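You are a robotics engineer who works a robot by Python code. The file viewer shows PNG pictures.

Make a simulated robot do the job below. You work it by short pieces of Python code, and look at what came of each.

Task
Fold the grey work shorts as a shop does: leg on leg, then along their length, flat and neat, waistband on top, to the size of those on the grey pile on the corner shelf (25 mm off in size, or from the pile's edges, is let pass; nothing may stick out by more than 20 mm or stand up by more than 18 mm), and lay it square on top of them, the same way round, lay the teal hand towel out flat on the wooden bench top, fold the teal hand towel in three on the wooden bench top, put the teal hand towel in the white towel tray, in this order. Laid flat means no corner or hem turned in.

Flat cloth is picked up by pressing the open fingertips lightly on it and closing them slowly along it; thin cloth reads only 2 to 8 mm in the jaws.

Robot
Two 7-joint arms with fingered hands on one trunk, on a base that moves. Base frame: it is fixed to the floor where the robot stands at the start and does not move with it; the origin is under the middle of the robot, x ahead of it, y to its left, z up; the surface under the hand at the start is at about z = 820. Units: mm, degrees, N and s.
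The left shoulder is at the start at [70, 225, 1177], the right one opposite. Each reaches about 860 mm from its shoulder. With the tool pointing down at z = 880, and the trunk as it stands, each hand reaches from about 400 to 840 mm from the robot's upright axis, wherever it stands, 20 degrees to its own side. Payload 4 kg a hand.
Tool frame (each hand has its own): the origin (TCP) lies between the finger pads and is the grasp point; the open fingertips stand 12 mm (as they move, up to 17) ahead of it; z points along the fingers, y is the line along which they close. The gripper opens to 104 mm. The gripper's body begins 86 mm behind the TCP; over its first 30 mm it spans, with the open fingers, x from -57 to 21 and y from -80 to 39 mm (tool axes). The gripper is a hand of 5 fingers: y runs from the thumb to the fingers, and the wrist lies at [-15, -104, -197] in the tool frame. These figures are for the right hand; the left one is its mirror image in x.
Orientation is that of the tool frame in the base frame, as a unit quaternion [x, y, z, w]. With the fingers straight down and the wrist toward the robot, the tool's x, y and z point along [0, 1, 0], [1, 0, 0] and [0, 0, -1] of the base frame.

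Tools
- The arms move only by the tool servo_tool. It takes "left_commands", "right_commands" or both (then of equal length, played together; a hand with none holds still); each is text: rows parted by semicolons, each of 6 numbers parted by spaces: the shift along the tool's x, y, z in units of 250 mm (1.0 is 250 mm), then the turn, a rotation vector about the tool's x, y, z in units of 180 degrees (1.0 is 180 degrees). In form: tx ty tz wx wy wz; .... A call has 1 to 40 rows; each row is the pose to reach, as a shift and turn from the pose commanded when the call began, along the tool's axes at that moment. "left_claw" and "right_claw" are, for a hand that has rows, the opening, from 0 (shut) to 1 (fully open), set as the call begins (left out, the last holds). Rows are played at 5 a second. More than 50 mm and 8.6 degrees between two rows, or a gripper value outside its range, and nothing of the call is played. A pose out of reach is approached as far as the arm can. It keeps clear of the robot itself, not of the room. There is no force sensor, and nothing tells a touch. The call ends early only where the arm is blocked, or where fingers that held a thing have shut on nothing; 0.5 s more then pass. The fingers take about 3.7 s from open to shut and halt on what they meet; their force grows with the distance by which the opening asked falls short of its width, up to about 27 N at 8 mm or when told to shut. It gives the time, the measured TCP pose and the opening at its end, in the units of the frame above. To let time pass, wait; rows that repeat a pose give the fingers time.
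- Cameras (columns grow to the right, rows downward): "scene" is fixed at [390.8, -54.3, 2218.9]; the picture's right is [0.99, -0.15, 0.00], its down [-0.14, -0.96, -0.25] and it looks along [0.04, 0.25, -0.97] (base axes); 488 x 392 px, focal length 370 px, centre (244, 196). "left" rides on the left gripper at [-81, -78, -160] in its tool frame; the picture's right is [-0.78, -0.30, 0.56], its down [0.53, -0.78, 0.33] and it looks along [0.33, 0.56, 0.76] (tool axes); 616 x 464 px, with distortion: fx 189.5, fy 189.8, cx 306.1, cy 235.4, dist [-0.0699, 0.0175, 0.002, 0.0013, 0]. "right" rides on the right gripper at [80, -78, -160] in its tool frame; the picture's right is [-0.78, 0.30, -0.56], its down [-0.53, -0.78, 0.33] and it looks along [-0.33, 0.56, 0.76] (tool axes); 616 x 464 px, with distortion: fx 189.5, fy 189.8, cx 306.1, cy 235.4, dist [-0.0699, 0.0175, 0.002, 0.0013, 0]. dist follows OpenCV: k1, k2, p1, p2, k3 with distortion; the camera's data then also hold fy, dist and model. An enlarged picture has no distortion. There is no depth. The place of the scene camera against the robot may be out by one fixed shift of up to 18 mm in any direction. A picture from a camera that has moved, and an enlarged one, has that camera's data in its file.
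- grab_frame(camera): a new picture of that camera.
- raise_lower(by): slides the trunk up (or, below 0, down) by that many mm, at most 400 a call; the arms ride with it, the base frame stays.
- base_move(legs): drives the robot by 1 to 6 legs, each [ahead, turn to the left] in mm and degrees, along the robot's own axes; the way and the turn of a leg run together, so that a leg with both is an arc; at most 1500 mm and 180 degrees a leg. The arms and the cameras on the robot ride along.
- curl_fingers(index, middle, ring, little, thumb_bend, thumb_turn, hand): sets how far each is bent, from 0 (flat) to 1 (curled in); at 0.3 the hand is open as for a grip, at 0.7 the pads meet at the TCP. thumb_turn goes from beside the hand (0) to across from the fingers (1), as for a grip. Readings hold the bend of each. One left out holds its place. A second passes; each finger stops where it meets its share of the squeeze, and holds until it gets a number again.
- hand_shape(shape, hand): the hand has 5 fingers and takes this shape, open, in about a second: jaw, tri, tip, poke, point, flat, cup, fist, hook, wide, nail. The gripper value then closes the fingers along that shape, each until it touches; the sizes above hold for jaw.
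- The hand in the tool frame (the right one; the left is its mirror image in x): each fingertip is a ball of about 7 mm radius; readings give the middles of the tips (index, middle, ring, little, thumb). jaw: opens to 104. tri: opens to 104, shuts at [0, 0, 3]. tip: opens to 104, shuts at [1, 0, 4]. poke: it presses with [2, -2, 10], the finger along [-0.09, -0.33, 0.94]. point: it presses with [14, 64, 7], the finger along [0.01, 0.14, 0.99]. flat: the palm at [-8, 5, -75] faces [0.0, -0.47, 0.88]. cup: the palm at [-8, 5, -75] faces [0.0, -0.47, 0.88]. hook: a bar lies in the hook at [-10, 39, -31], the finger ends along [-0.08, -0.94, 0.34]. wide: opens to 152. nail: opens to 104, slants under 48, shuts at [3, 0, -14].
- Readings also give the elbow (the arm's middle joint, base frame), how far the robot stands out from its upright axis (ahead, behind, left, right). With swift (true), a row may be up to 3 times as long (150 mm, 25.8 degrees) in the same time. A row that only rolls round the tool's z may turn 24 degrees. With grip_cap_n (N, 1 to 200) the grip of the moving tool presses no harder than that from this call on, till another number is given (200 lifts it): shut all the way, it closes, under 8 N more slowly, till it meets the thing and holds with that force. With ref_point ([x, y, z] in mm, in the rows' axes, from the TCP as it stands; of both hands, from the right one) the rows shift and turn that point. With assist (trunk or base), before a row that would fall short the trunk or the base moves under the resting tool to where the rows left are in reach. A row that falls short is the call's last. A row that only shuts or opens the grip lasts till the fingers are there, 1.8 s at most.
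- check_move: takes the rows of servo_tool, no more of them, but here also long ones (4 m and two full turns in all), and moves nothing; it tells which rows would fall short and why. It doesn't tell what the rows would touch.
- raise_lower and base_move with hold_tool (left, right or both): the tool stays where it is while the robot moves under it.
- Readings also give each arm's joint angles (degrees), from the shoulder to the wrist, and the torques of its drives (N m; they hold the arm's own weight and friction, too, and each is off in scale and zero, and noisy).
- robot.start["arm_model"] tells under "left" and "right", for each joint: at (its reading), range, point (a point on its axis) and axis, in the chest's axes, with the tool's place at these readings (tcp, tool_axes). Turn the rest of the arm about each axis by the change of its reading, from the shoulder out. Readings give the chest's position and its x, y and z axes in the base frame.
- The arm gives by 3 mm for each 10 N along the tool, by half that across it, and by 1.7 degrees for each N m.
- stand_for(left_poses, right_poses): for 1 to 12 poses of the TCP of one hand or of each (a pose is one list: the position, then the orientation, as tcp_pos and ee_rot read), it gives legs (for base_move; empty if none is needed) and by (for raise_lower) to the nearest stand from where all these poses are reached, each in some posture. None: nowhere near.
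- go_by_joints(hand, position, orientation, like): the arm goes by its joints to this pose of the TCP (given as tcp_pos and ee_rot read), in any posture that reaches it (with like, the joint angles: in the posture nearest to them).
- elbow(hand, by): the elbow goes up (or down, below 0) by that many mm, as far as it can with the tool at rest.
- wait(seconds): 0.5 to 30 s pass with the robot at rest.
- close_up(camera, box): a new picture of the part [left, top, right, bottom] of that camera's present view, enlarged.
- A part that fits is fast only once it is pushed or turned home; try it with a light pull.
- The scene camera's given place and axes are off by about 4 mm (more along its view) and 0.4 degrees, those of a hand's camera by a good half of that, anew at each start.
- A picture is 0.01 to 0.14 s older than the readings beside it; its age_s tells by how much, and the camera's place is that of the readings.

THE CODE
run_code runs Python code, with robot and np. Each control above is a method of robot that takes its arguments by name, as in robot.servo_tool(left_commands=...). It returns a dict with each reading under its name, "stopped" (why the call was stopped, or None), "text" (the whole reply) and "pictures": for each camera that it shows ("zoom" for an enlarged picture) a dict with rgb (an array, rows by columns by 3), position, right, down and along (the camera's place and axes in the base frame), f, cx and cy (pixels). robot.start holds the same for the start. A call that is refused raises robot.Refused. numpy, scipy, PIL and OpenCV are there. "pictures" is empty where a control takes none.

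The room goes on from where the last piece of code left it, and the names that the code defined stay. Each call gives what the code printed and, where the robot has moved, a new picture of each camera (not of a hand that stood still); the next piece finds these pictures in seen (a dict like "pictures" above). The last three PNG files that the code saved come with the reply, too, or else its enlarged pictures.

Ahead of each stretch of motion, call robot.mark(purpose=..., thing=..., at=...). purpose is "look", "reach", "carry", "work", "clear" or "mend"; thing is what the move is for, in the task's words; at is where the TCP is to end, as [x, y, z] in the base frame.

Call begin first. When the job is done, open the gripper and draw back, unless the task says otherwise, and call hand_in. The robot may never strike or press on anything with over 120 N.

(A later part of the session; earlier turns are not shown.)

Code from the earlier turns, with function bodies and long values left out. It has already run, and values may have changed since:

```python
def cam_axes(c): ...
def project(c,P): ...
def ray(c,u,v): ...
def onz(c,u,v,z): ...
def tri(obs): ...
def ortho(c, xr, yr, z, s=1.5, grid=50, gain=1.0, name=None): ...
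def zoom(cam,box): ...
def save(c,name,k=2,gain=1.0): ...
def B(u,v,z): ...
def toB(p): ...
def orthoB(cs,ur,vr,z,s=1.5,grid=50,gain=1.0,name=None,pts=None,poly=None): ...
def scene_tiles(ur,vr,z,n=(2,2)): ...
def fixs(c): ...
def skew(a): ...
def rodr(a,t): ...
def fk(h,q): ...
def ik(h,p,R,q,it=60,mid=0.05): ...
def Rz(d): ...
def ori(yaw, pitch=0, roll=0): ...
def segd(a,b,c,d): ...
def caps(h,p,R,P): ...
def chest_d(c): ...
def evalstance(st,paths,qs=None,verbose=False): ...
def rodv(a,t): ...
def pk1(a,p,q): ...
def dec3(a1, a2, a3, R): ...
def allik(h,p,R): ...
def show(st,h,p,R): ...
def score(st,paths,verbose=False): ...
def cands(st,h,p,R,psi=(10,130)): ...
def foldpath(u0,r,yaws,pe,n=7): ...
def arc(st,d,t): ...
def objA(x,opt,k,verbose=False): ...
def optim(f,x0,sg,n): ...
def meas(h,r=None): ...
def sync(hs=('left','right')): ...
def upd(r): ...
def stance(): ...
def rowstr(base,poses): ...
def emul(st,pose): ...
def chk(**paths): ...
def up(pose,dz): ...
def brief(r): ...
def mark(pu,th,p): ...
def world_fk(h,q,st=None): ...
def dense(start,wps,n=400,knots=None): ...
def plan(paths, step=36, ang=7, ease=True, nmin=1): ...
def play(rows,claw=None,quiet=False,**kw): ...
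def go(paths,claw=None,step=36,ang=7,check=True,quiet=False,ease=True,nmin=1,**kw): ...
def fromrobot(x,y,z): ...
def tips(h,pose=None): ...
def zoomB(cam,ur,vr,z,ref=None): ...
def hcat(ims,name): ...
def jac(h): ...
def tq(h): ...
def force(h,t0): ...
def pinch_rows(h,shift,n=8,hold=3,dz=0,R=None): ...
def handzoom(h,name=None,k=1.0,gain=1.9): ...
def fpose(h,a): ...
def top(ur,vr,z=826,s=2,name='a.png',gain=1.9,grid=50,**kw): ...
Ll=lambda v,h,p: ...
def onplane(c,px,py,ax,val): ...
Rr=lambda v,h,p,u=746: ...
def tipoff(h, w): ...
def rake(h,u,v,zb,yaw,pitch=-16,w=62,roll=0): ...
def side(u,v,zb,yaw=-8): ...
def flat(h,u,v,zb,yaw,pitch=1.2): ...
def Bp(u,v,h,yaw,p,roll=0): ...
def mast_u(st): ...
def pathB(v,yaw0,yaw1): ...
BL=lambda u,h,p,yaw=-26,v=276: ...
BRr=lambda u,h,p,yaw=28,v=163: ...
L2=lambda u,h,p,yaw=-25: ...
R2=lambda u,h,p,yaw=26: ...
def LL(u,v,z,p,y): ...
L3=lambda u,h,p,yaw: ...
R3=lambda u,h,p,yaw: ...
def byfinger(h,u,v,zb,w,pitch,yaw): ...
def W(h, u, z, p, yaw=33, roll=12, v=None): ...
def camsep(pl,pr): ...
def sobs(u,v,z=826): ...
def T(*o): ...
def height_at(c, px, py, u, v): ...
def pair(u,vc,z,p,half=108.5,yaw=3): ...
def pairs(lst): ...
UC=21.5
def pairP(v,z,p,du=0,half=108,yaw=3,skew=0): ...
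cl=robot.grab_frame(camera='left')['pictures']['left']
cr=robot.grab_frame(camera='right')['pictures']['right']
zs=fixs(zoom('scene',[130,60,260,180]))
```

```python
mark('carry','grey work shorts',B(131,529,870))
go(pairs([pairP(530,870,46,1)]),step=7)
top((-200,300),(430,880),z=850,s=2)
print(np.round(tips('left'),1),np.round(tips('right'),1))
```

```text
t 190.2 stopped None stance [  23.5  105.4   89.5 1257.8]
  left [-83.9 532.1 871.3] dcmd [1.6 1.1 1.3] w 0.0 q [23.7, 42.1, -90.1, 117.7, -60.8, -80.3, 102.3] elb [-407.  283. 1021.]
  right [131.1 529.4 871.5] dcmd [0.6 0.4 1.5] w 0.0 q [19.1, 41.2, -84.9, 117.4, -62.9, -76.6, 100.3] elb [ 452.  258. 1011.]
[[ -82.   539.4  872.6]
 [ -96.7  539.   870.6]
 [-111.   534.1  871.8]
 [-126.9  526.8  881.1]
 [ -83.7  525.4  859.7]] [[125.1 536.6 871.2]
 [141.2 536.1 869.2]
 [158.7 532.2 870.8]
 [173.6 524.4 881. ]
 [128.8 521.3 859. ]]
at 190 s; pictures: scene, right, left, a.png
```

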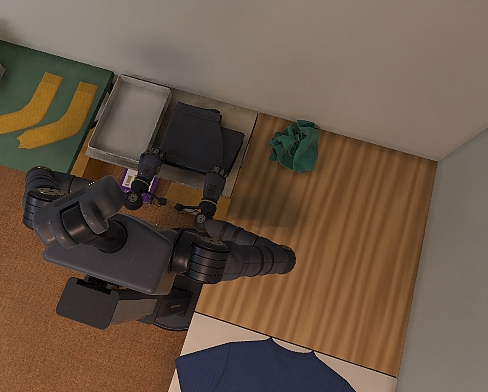

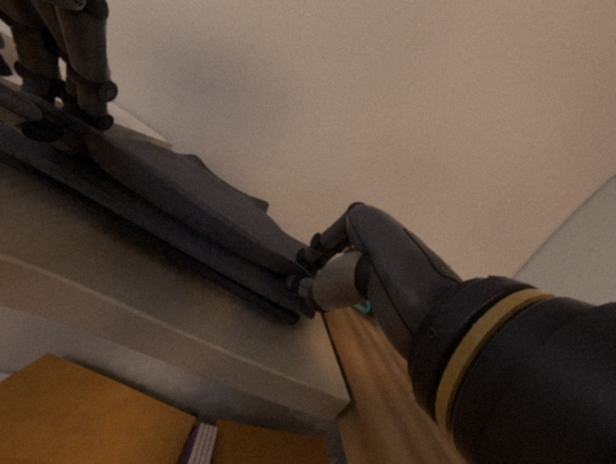

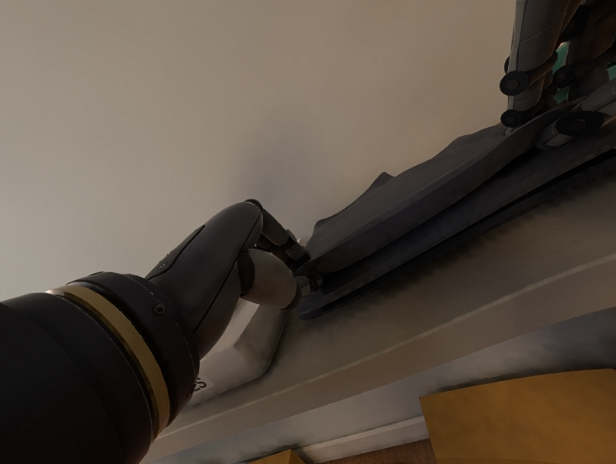

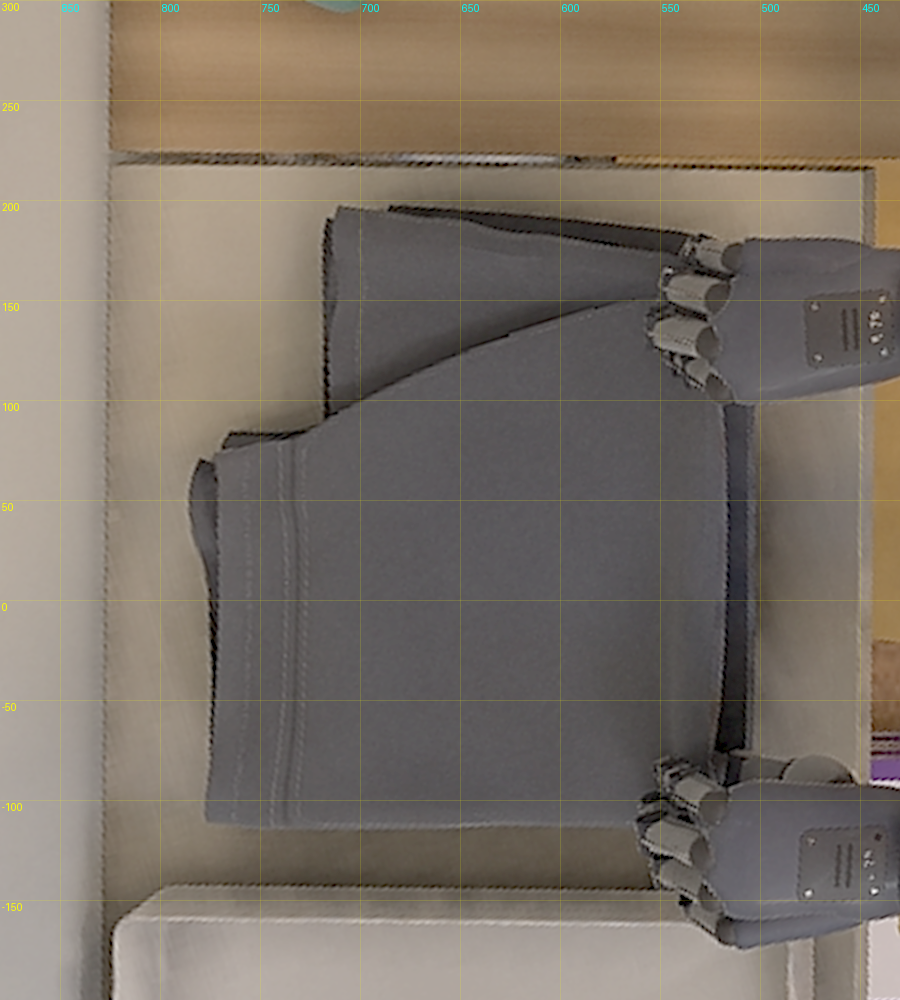

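```python
mark('clear','grey work shorts',B(131,480,925))
seq=[(530,873),(530,877),(529,880),(525,881),(515,881),(503,882),(490,885),(480,898),(476,920)]
play(pairs([pairP(v,z,46,1) for v,z in seq]),claw={'left':0.3,'right':0.3},grip_cap_n=200)
top((-200,300),(430,880),z=855,s=2)
save(zoom('left',[260,120,616,360]),'b.png',1.7,2.5);save(zoom('right',[0,110,356,350]),'c.png',1.7,2.5)
```

```text
t 192.5 stopped None stance [  23.4  105.3   89.5 1257.1]
  left [-85.  476.8 920.1] dcmd [ 0.5 -0.2  0.1] w 33.8 q [19.8, 44.9, -92.3, 131.2, -64.8, -87.5, 93.8] elb [-419.  262. 1024.]
  right [131.3 474.1 920.5] dcmd [ 0.8 -0.9  0.5] w 31.9 q [14.9, 44.2, -87.1, 131.0, -66.3, -83.3, 91.9] elb [ 465.  237. 1015.]
at 192 s; pictures: scene, right, left, a.png, b.png, c.png
```

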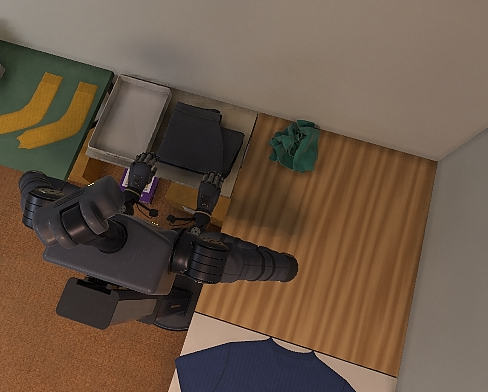

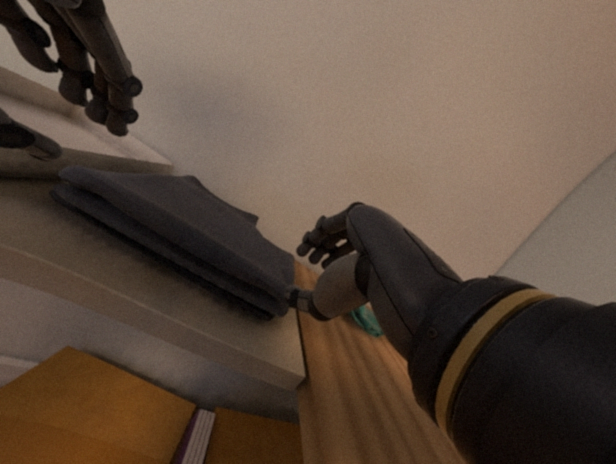

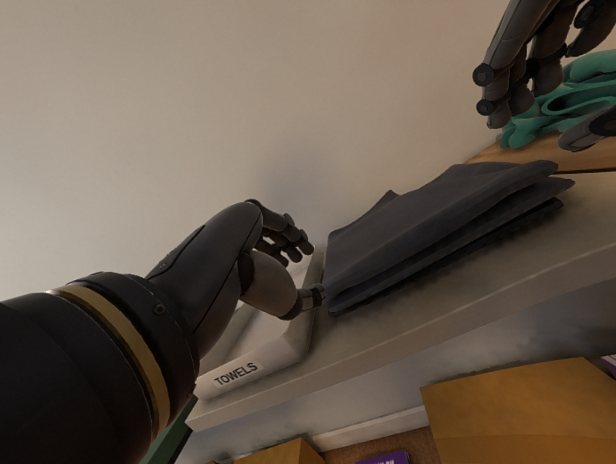

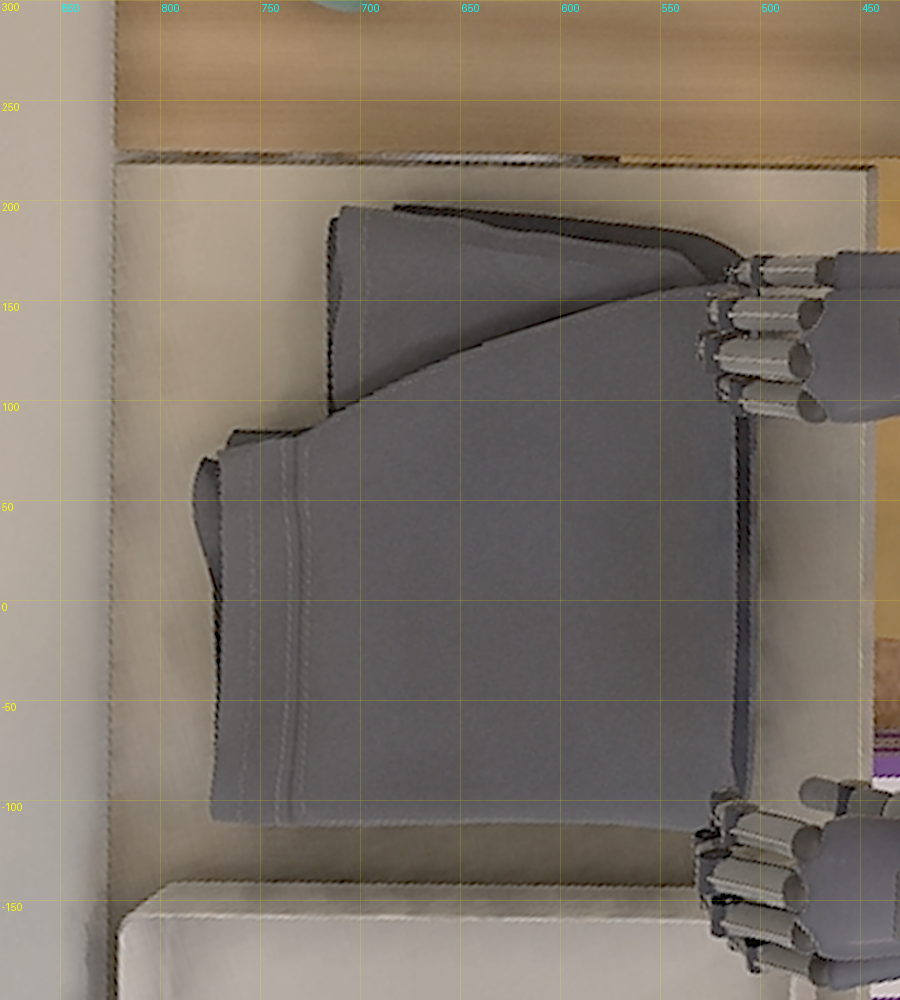

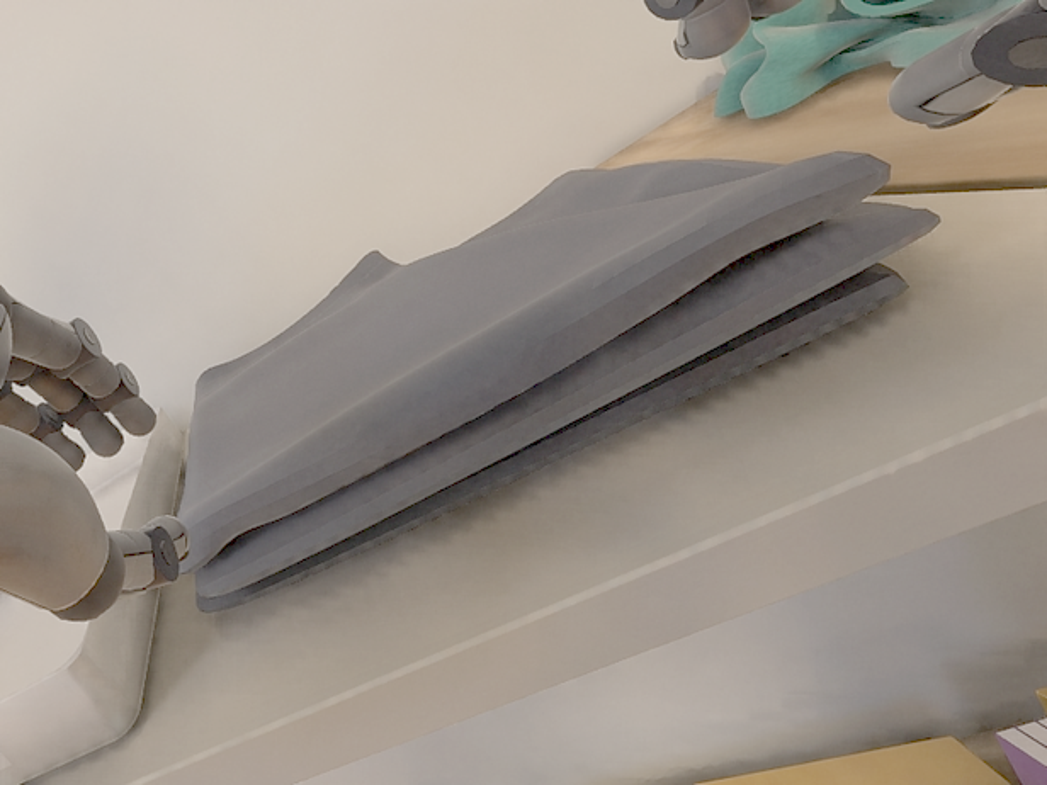

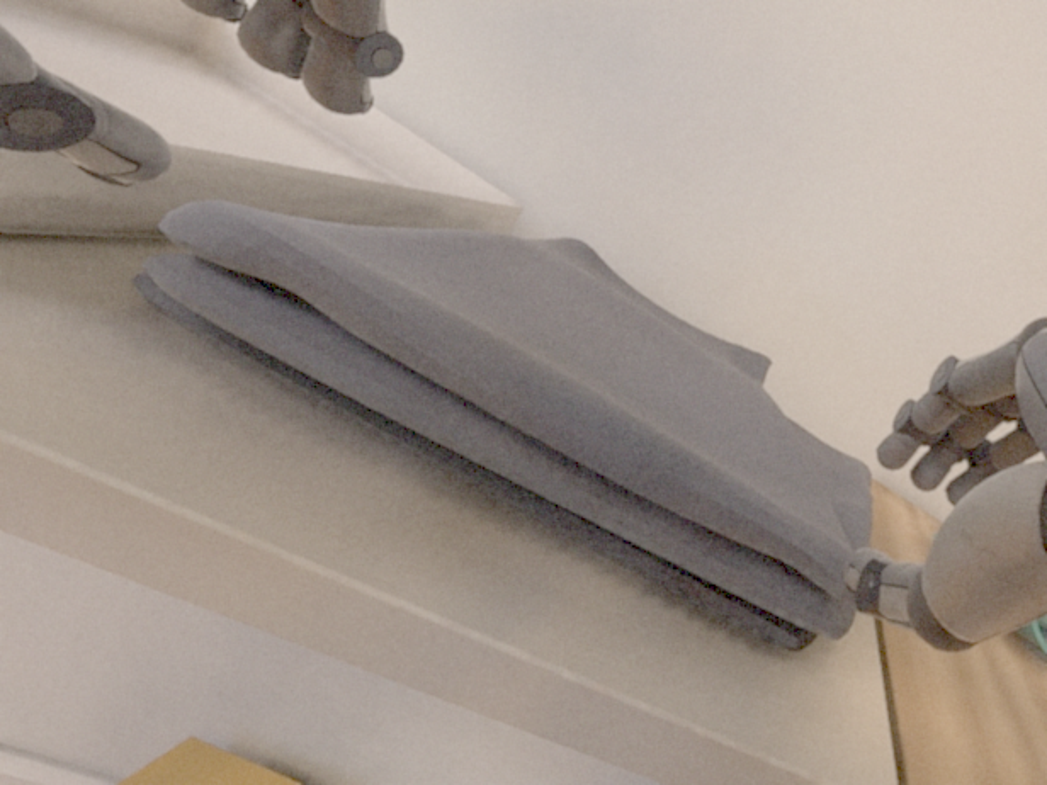

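```python
zl=zoom('left',[260,120,616,360]);zr=zoom('right',[0,110,356,350]);k=1.7
print('waist outer',T((zl,375/k,251/k),(zr,770/k,358/k),sobs(75,770,855)))
print('waist centre',T((zl,203/k,373/k),(zr,575/k,240/k),sobs(-109,774,855)))
print('band base outer',T((zl,403/k,266/k),(zr,763/k,386/k),sobs(82,735,855)))
print('hem outer',T((zl,570/k,171/k),(zr,868/k,467/k),sobs(197,709,855)))
print('sample fold right corner',T((zl,940/k,215/k),(zr,842/k,638/k)))
print('sample fold left corner',T((zl,197/k,590/k),(zr,146/k,268/k)))
print('my fold right corner',T((zl,890/k,170/k),(zr,850/k,580/k)))
print('my fold left corner',T((zl,187/k,565/k),(zr,160/k,225/k)))
# fold ridge line
for px in [(330,418),(530,305),(700,215),(845,153)]: print([np.round(onplane(zl,px[0]/k,px[1]/k,1,vv)) for vv in (525,540)])
for px in [(215,202),(420,298),(600,392),(760,488)]: print([np.round(onplane(zr,px[0]/k,px[1]/k,1,vv)) for vv in (525,540)])
```

```text
waist outer (array([ 75.9, 757.2, 885.7]), [4.1, 1.9, 5.6])
waist centre (array([-97.1, 762.2, 880.2]), [3.2, 4.1, 3.0])
band base outer (array([ 81.2, 730.1, 869.4]), [4.5, 1.1, 3.9])
hem outer (array([190.5, 709.8, 864.4]), [6.5, 2.9, 8.6])
sample fold right corner (array([168.7, 517.2, 839.9]), [1.2, 1.2])
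sample fold left corner (array([-123.1,  532.5,  836.5]), [2.9, 2.9])
my fold right corner (array([145.3, 497. , 875.1]), [1.4, 1.4])
my fold left corner (array([-110.5,  514.4,  861.7]), [1.8, 1.8])
[array([-21., 525., 885.]), array([-22., 540., 878.])]
[array([ 62., 525., 882.]), array([ 67., 540., 876.])]
[array([120., 525., 879.]), array([129., 540., 872.])]
[array([161., 525., 872.]), array([173., 540., 865.])]
[array([-110.,  525.,  871.]), array([-121.,  540.,  864.])]
[array([-47., 525., 877.]), array([-55., 540., 871.])]
[array([ 20., 525., 881.]), array([ 18., 540., 875.])]
[array([ 96., 525., 880.]), array([ 98., 540., 873.])]
at 192 s; pictures: 351_zoom.png, 352_zoom.png
```

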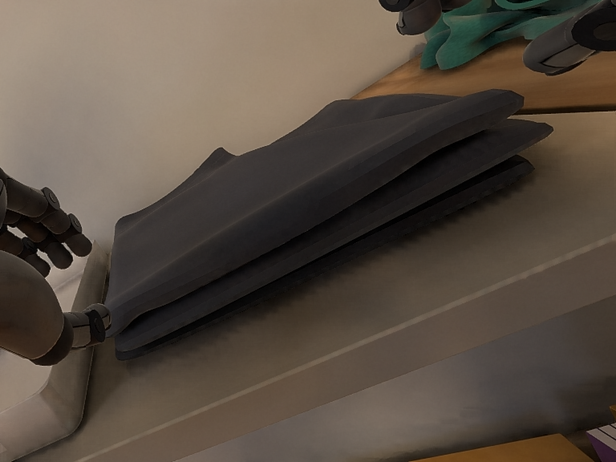

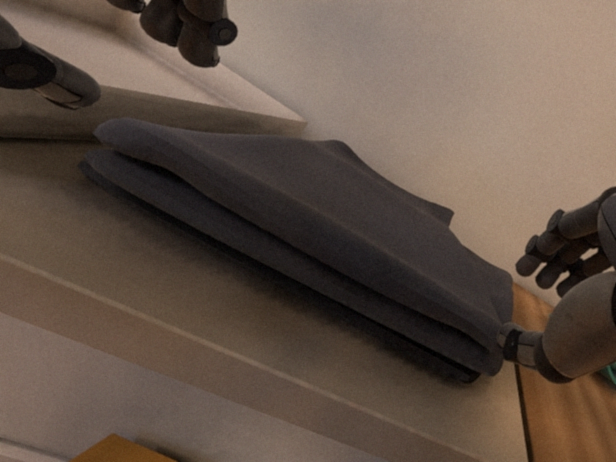

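```python
mark('work','grey work shorts',B(3,759,862))
def PL(zb,u=23,v=527): return (B(u,v,zb+7+3.2),ori(0,0.8))
def PR(v,zb,u=3): return (B(u,v,zb+7+2.5),ori(178,0.8,-10))
go({'left':[(B(-50,510,935),ori(55,25)),(B(10,525,915),ori(12,5)),PL(888)],
    'right':[(B(110,560,950),ori(120,30,-3)),(B(30,700,935),ori(165,7,-8)),PR(741,900)]},claw={'left':0.25,'right':1.0},step=34)
go({'left':[PL(860)],'right':[PR(742,888)]},step=10,check=False)
print(np.round(tips('left'),1))
seq=[(744,880),(747,872),(751,865),(755,859),(758,854),(759,851)]+[(759,851)]*8
play({'left':[PL(860)]*len(seq),'right':[PR(*x) for x in seq]},claw={'left':1.0})
print(np.round(tips('left'),1),np.round(tips('right'),1))
top((-200,300),(430,880),z=860,s=2)
```

```text
t 197.0 stopped None stance [  23.2  105.    89.5 1257.7]
  left [ 23.2 527.1 898.4] dcmd [0.2 0.1 0.2] w 24.3 q [108.2, 13.2, -146.5, 106.2, 19.6, 6.1, 70.3] elb [-263.  491. 1343.]
  right [  3.6 739.6 909.8] dcmd [ 0.6 -1.4  0.3] w 97.7 q [98.1, 0.0, -147.8, 57.0, 10.8, 31.1, 81.3] elb [ 241.  502. 1287.]
t 198.4 stopped None stance [  23.   104.6   89.5 1256.8]
  left [ 24.  526.9 873.2] dcmd [ 1.  -0.1  3. ] w 26.6 q [103.8, 13.3, -145.8, 103.7, 18.7, 5.0, 68.8] elb [-263.  496. 1318.]
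  right [  3.3 740.9 897.9] dcmd [ 0.3 -1.1  0.4] w 97.7 q [94.7, 1.8, -142.5, 55.0, 1.1, 31.0, 86.0] elb [ 250.  504. 1268.]
[[ 43.5 520.8 869.3]
 [ 44.  538.  869.3]
 [ 44.8 554.9 873.6]
 [ 46.5 569.7 885.5]
 [  2.6 526.8 870.1]]
t 201.7 stopped None stance [  23.5  103.2   89.5 1257.1]
  left [ 23.8 526.1 871.8] dcmd [ 0.8 -0.9  1.6] w 94.2 q [103.4, 13.3, -145.8, 103.6, 18.6, 4.8, 68.6] elb [-263.  496. 1316.]
  right [  2.7 757.  865.7] dcmd [-0.3 -2.   5.2] w 92.3 q [84.7, 1.0, -133.0, 41.9, -13.2, 36.4, 90.4] elb [ 243.  501. 1213.]
[[ 82.7 520.  870.5]
 [ 83.2 536.8 869.1]
 [ 83.2 554.3 872.6]
 [ 79.9 569.  890.9]
 [-34.  526.  869.2]] [[-55.8 753.7 864.1]
 [-56.1 770.7 865.5]
 [-55.8 786.3 871.6]
 [-52.4 798.8 892.8]
 [ 61.4 755.3 864.2]]
at 202 s; pictures: scene, right, left, a.png
```

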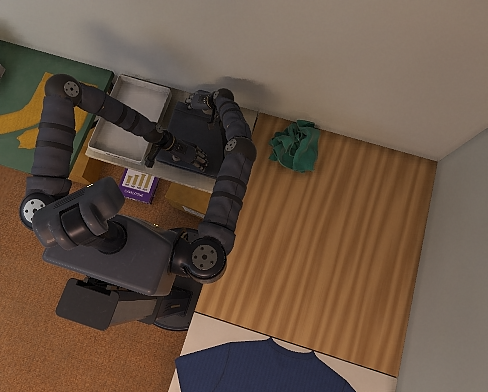

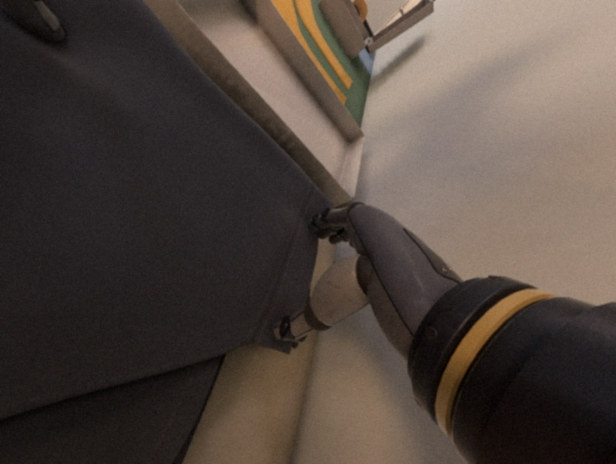

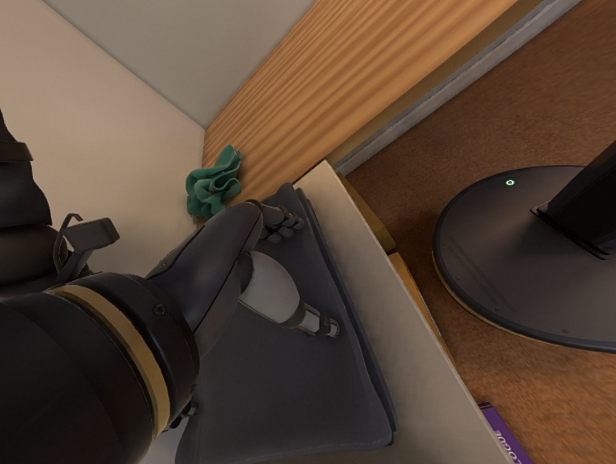

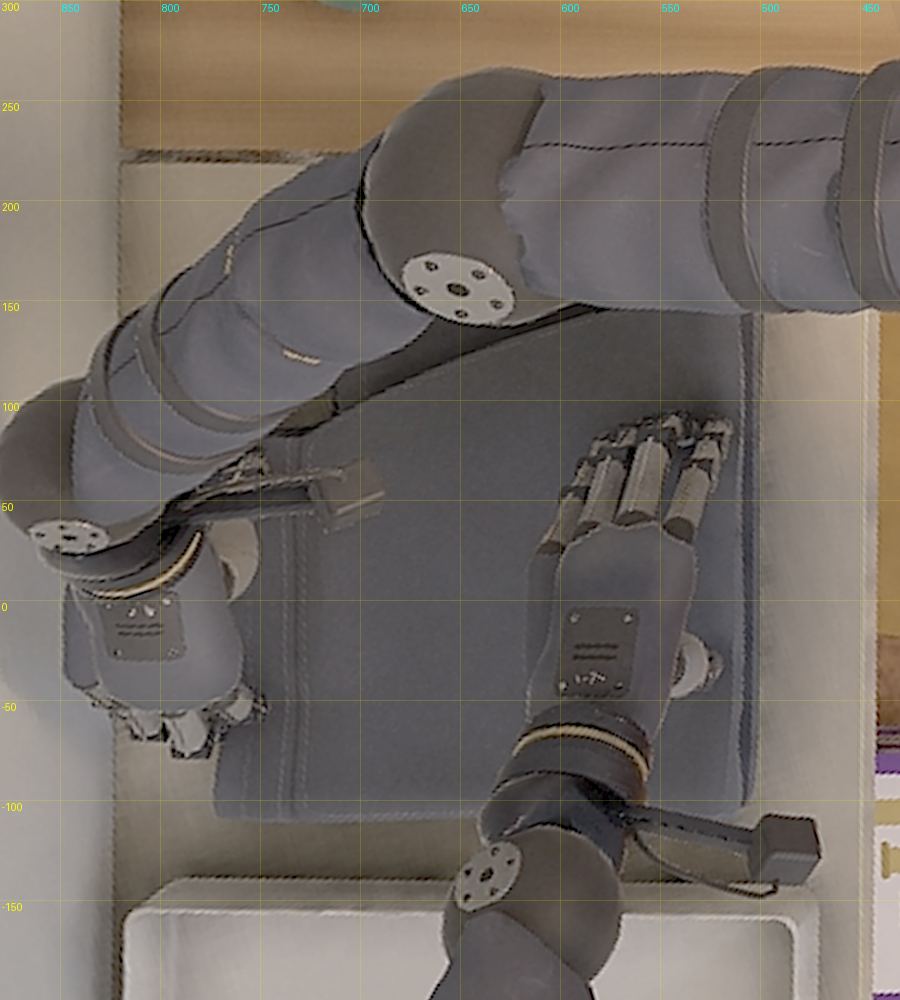

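```python
go({'left':[PL(860)]*5,'right':[PR(757,880),PR(748,888,-20),PR(748,878,-38),PR(757,862,-38),PR(761,855,-38)]},step=12,check=False)
print(np.round(tips('right'),1))
mark('clear','grey work shorts',B(60,640,960))
go({'left':[PL(890),(B(0,500,930),ori(25,12)),(B(-40,470,935),ori(60,35))],'right':[PR(759,890,-38),(B(20,690,935),ori(165,8,-8)),(B(150,600,945),ori(140,30,-3))]},step=32)
top((-200,300),(430,880),z=865,s=2)
save(robot.grab_frame(camera='left')['pictures']['left'],'b.png',1.6,2.3);save(robot.grab_frame(camera='right')['pictures']['right'],'c.png',1.6,2.3)
```

```text
t 206.8 stopped None stance [  23.2  104.1   89.5 1257.4]
  left [ 23.5 526.1 871.6] dcmd [ 0.5 -0.9  1.4] w 92.3 q [103.4, 13.4, -145.8, 103.6, 18.6, 4.9, 68.6] elb [-263.  496. 1316.]
  right [-38.3 759.6 867.4] dcmd [-0.3 -1.4  2.9] w 103.4 q [78.8, -2.9, -117.8, 34.0, -34.9, 40.6, 100.1] elb [ 218.  494. 1185.]
[[-99.1 755.7 865.2]
 [-97.2 773.1 866.9]
 [-96.9 788.6 873.1]
 [-93.7 801.1 894.4]
 [ 21.5 756.6 864.3]]
t 210.6 stopped None stance [  23.3  105.4   89.5 1256.5]
  left [-39.3 469.1 934.7] dcmd [ 0.7 -0.9 -0.3] w 101.1 q [51.2, 52.4, -112.9, 139.6, -42.9, -67.0, 95.3] elb [-450.  343. 1115.]
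  right [150.6 599.8 945.2] dcmd [ 0.6 -0.2  0.2] w 96.5 q [86.2, 59.2, -124.2, 117.5, -46.8, -17.3, 120.8] elb [ 525.  352. 1233.]
at 212 s; pictures: scene, right, left, a.png, b.png, c.png
```

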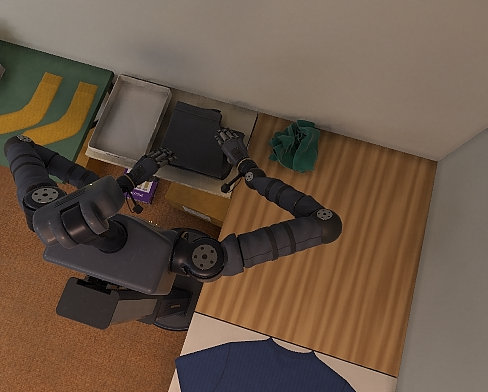

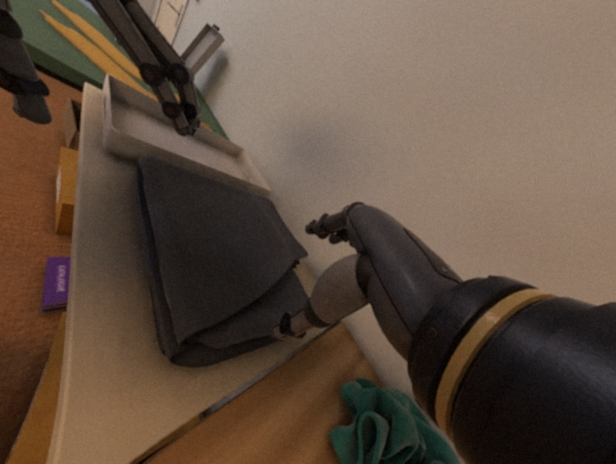

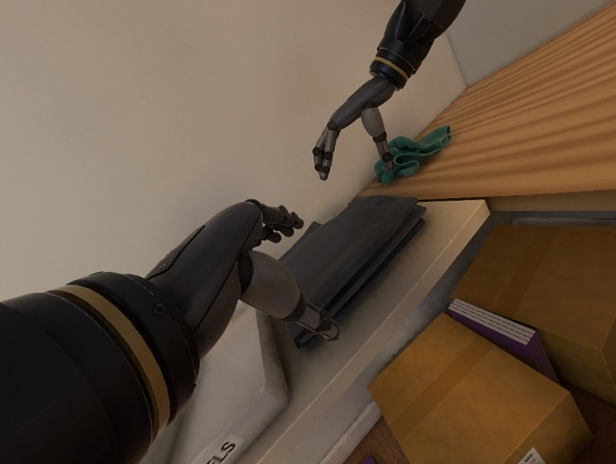

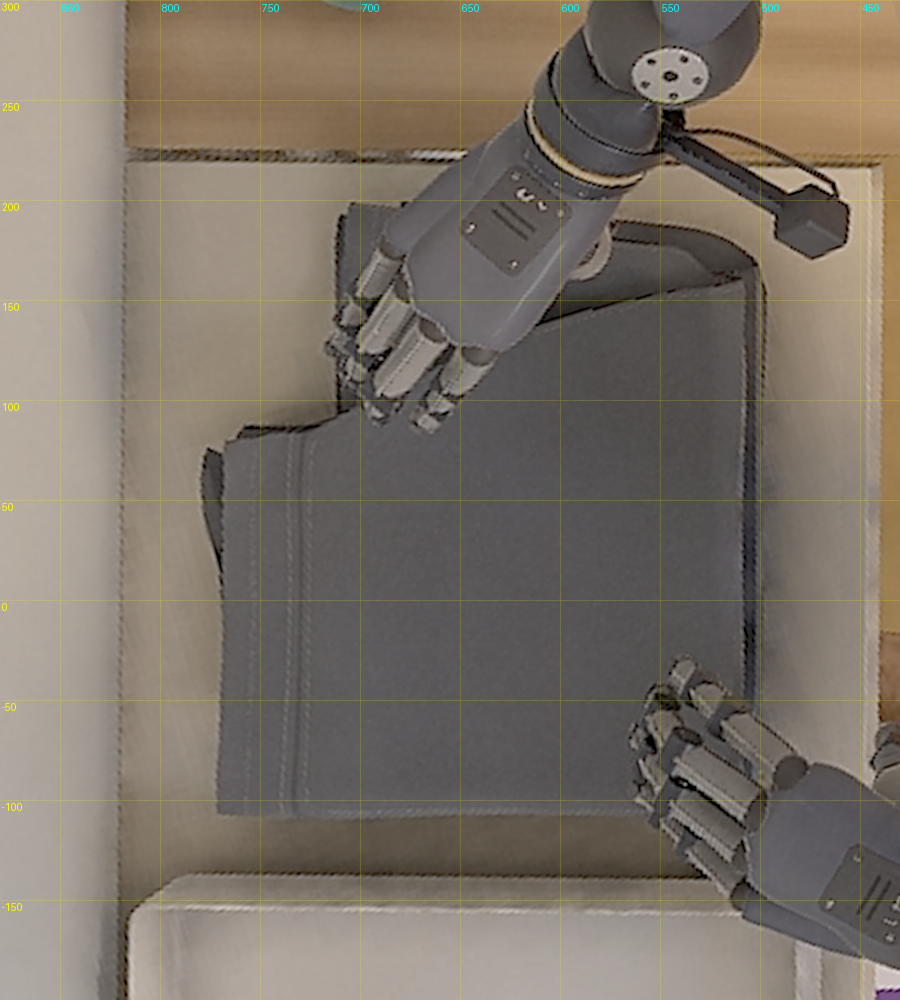

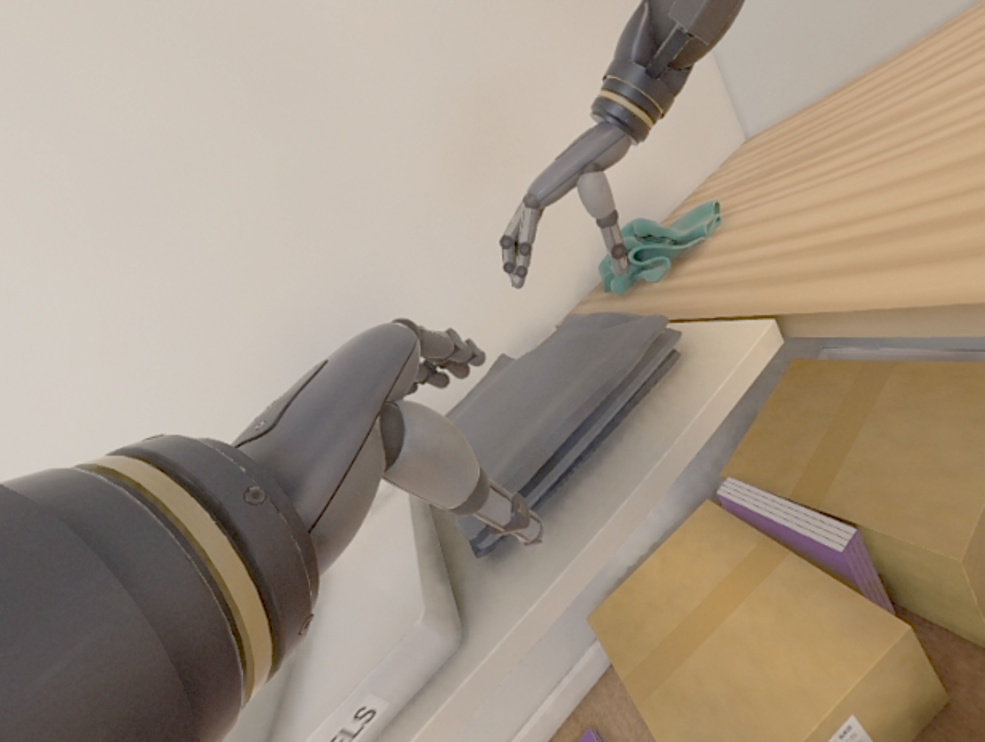

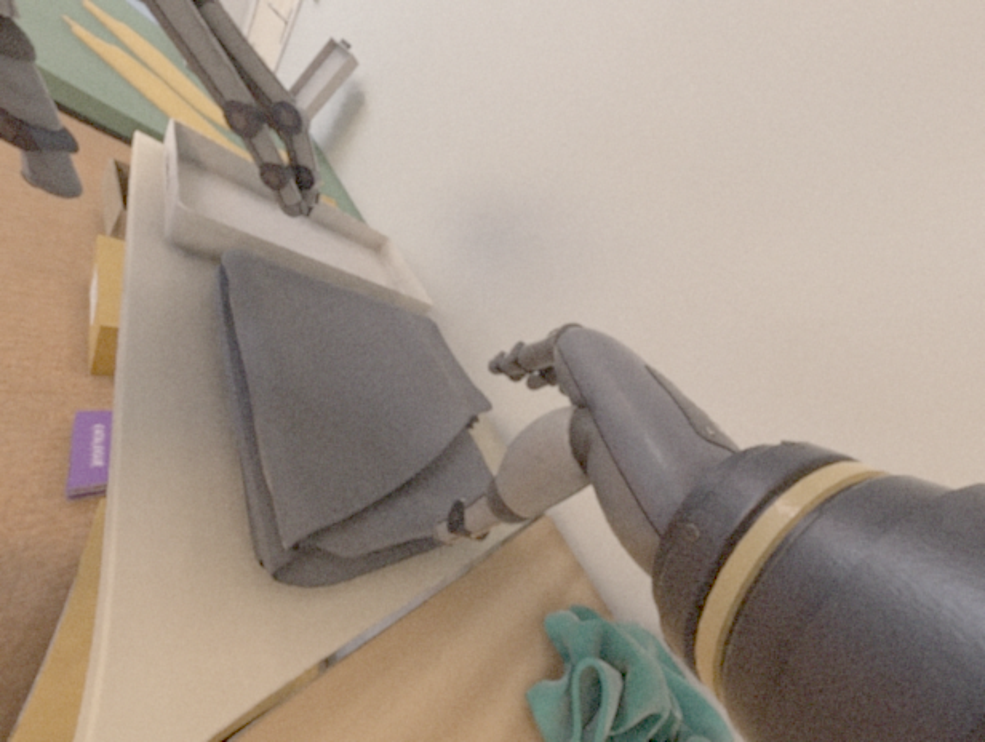

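```python
zl=zoom('left',[270,180,440,310]);zr=zoom('right',[125,145,335,375])
save(zl,'a.png',1.7,2.5);save(zr,'b.png',1.7,2.5)
top((270,540),(600,870),z=850,s=4,grid=50,gain=1.5,name='c.png')
```

```text
at 215 s; pictures: a.png, b.png, c.png
```

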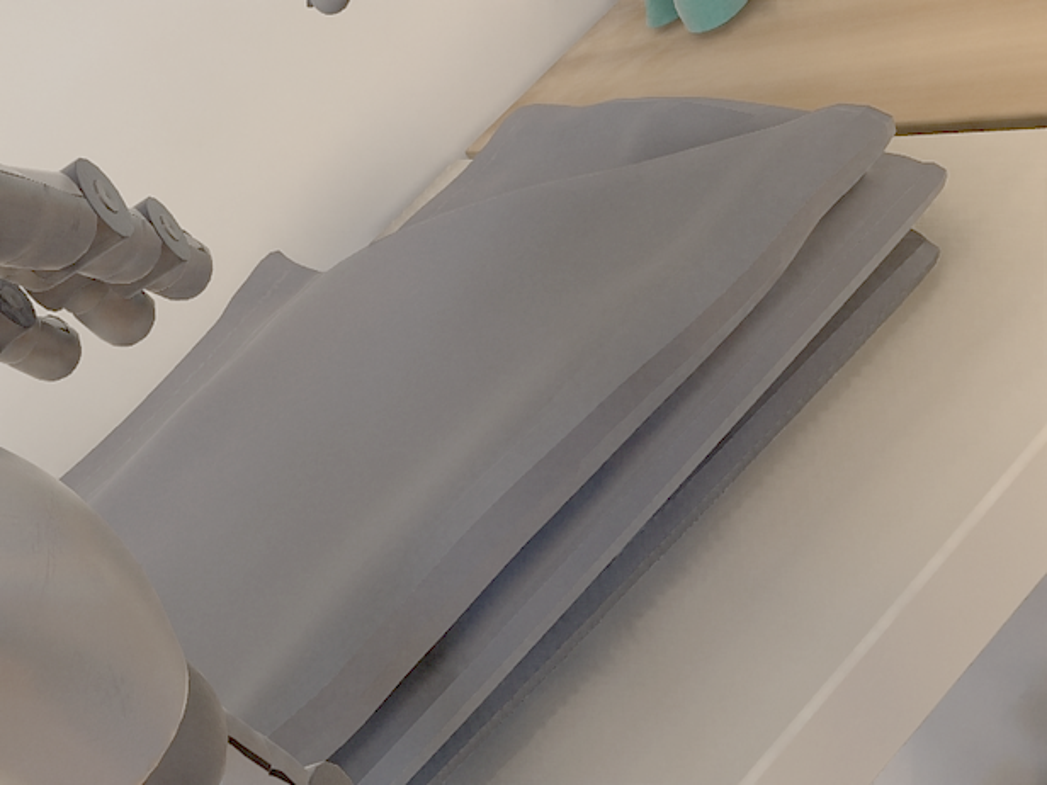

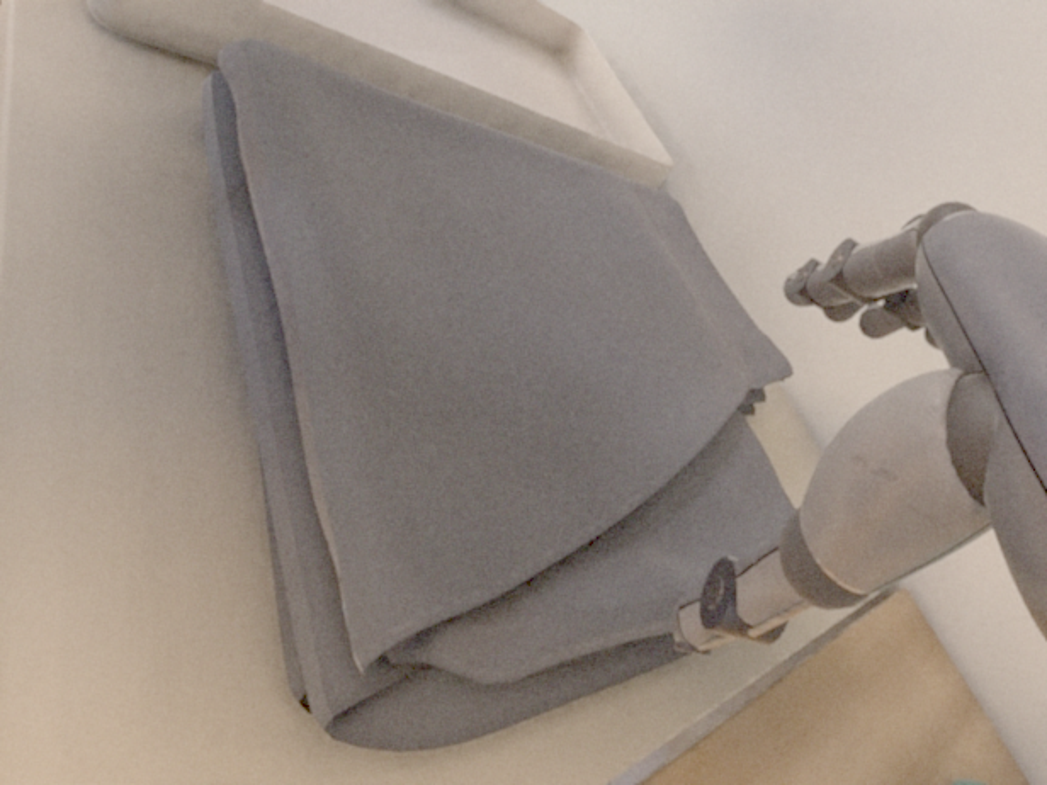

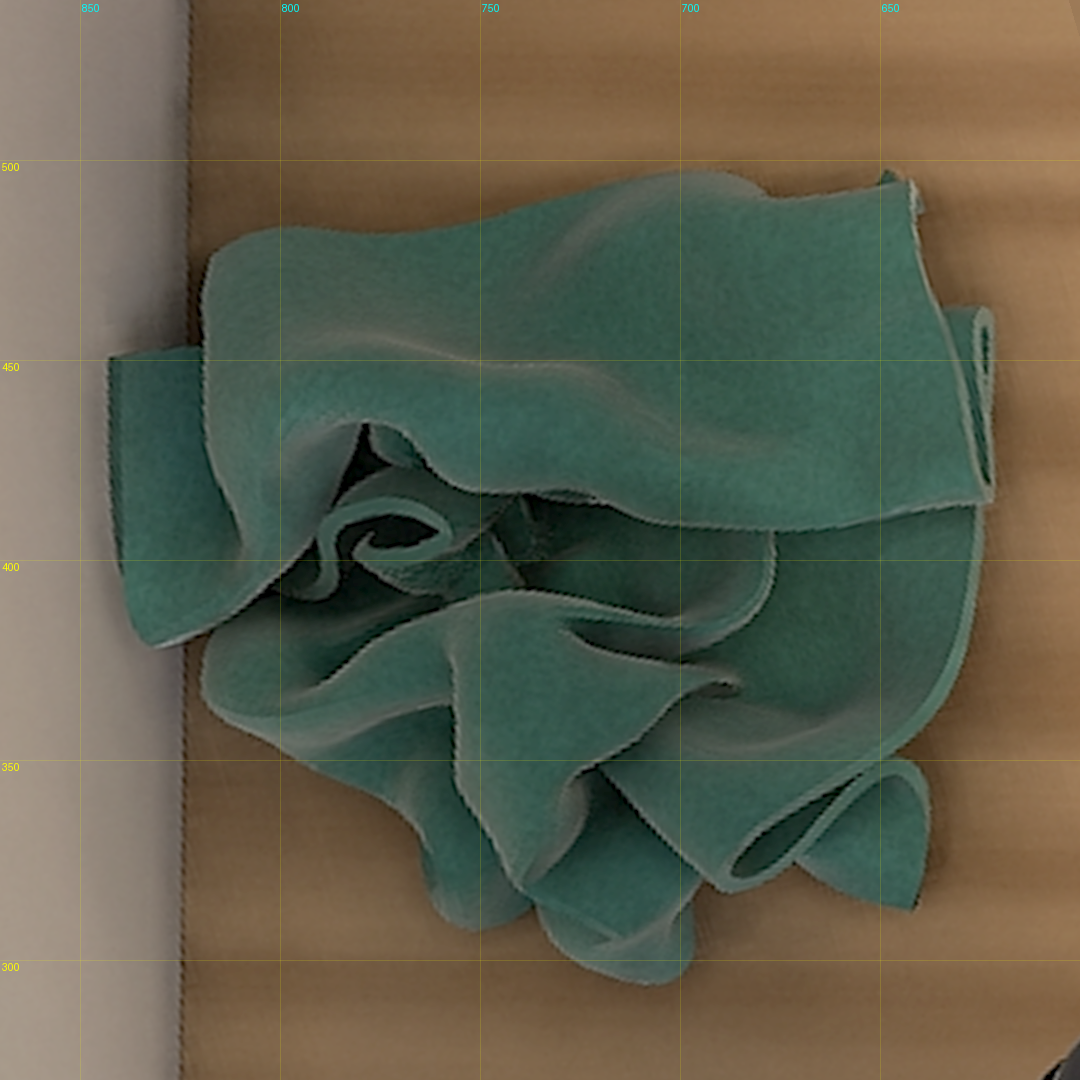

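```python
k=1.7
print('waist outer',T((zl,274/k,251/k),(zr,792/k,373/k)),T((zl,274/k,251/k),(zr,792/k,373/k),sobs(79,768,865)))
print('waist centre',T((zr,675/k,198/k),sobs(-106,771,865)))
print('band base outer',T((zl,324/k,272/k),(zr,750/k,392/k)))
print('my fold right corner',T((zl,893/k,125/k),(zr,362/k,670/k)),T((zr,362/k,670/k),sobs(160,508,865)))
print('my fold left corner',T((zr,222/k,55/k),sobs(-110,512,865)))
print('sample fold right corner',T((zl,945/k,175/k),(zr,329/k,732/k)))
print('hem outer',T((zl,520/k,105/k),sobs(198,705,865)))
for px in [(330,610),(480,440),(700,225),(840,104)]: print([np.round(onplane(zl,px[0]/k,px[1]/k,1,vv)) for vv in (530,545)])
```

```text
waist outer (array([ 76.7, 768.8, 878.1]), [3.0, 3.0]) (array([ 78.6, 763.2, 879.4]), [5.2, 1.7, 3.7])
waist centre (array([-101.2,  772.4,  869.3]), [4.8, 4.8])
band base outer (array([ 79.9, 736.1, 864.5]), [3.5, 3.5])
my fold right corner (array([157.7, 512.3, 864.8]), [0.4, 0.4]) (array([164.1, 501.5, 889. ]), [0.6, 0.6])
my fold left corner (array([-113.4,  515.2,  855.4]), [0.5, 0.5])
sample fold right corner (array([163.4, 511.7, 842.9]), [0.4, 0.4])
hem outer (array([192.5, 709.5, 865.6]), [6.9, 6.9])
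[array([-33., 530., 876.]), array([-32., 545., 867.])]
[array([ 23., 530., 878.]), array([ 28., 545., 869.])]
[array([107., 530., 875.]), array([117., 545., 866.])]
[array([163., 530., 870.]), array([176., 545., 860.])]
at 215 s; pictures: none, as the robot has not moved
```

```python
ZT1=zoom('left',[365,115,465,195]);save(ZT1,'a.png',1.8,1.7)
ZT2=fixs(zoom('scene',[262,114,326,178]));save(ZT2,'b.png',2.4,1.6)
ZT3=zoom('right',[320,364,470,464]);save(ZT3,'c.png',1.6,1.7)
for c in(ZT1,ZT2,ZT3):print(np.round(toB(c['position'])))
```

```text
[ -48.  293. 1021.]
[ 366.  124. 2219.]
[ 206.  439. 1042.]
at 218 s; pictures: a.png, b.png, c.png
```

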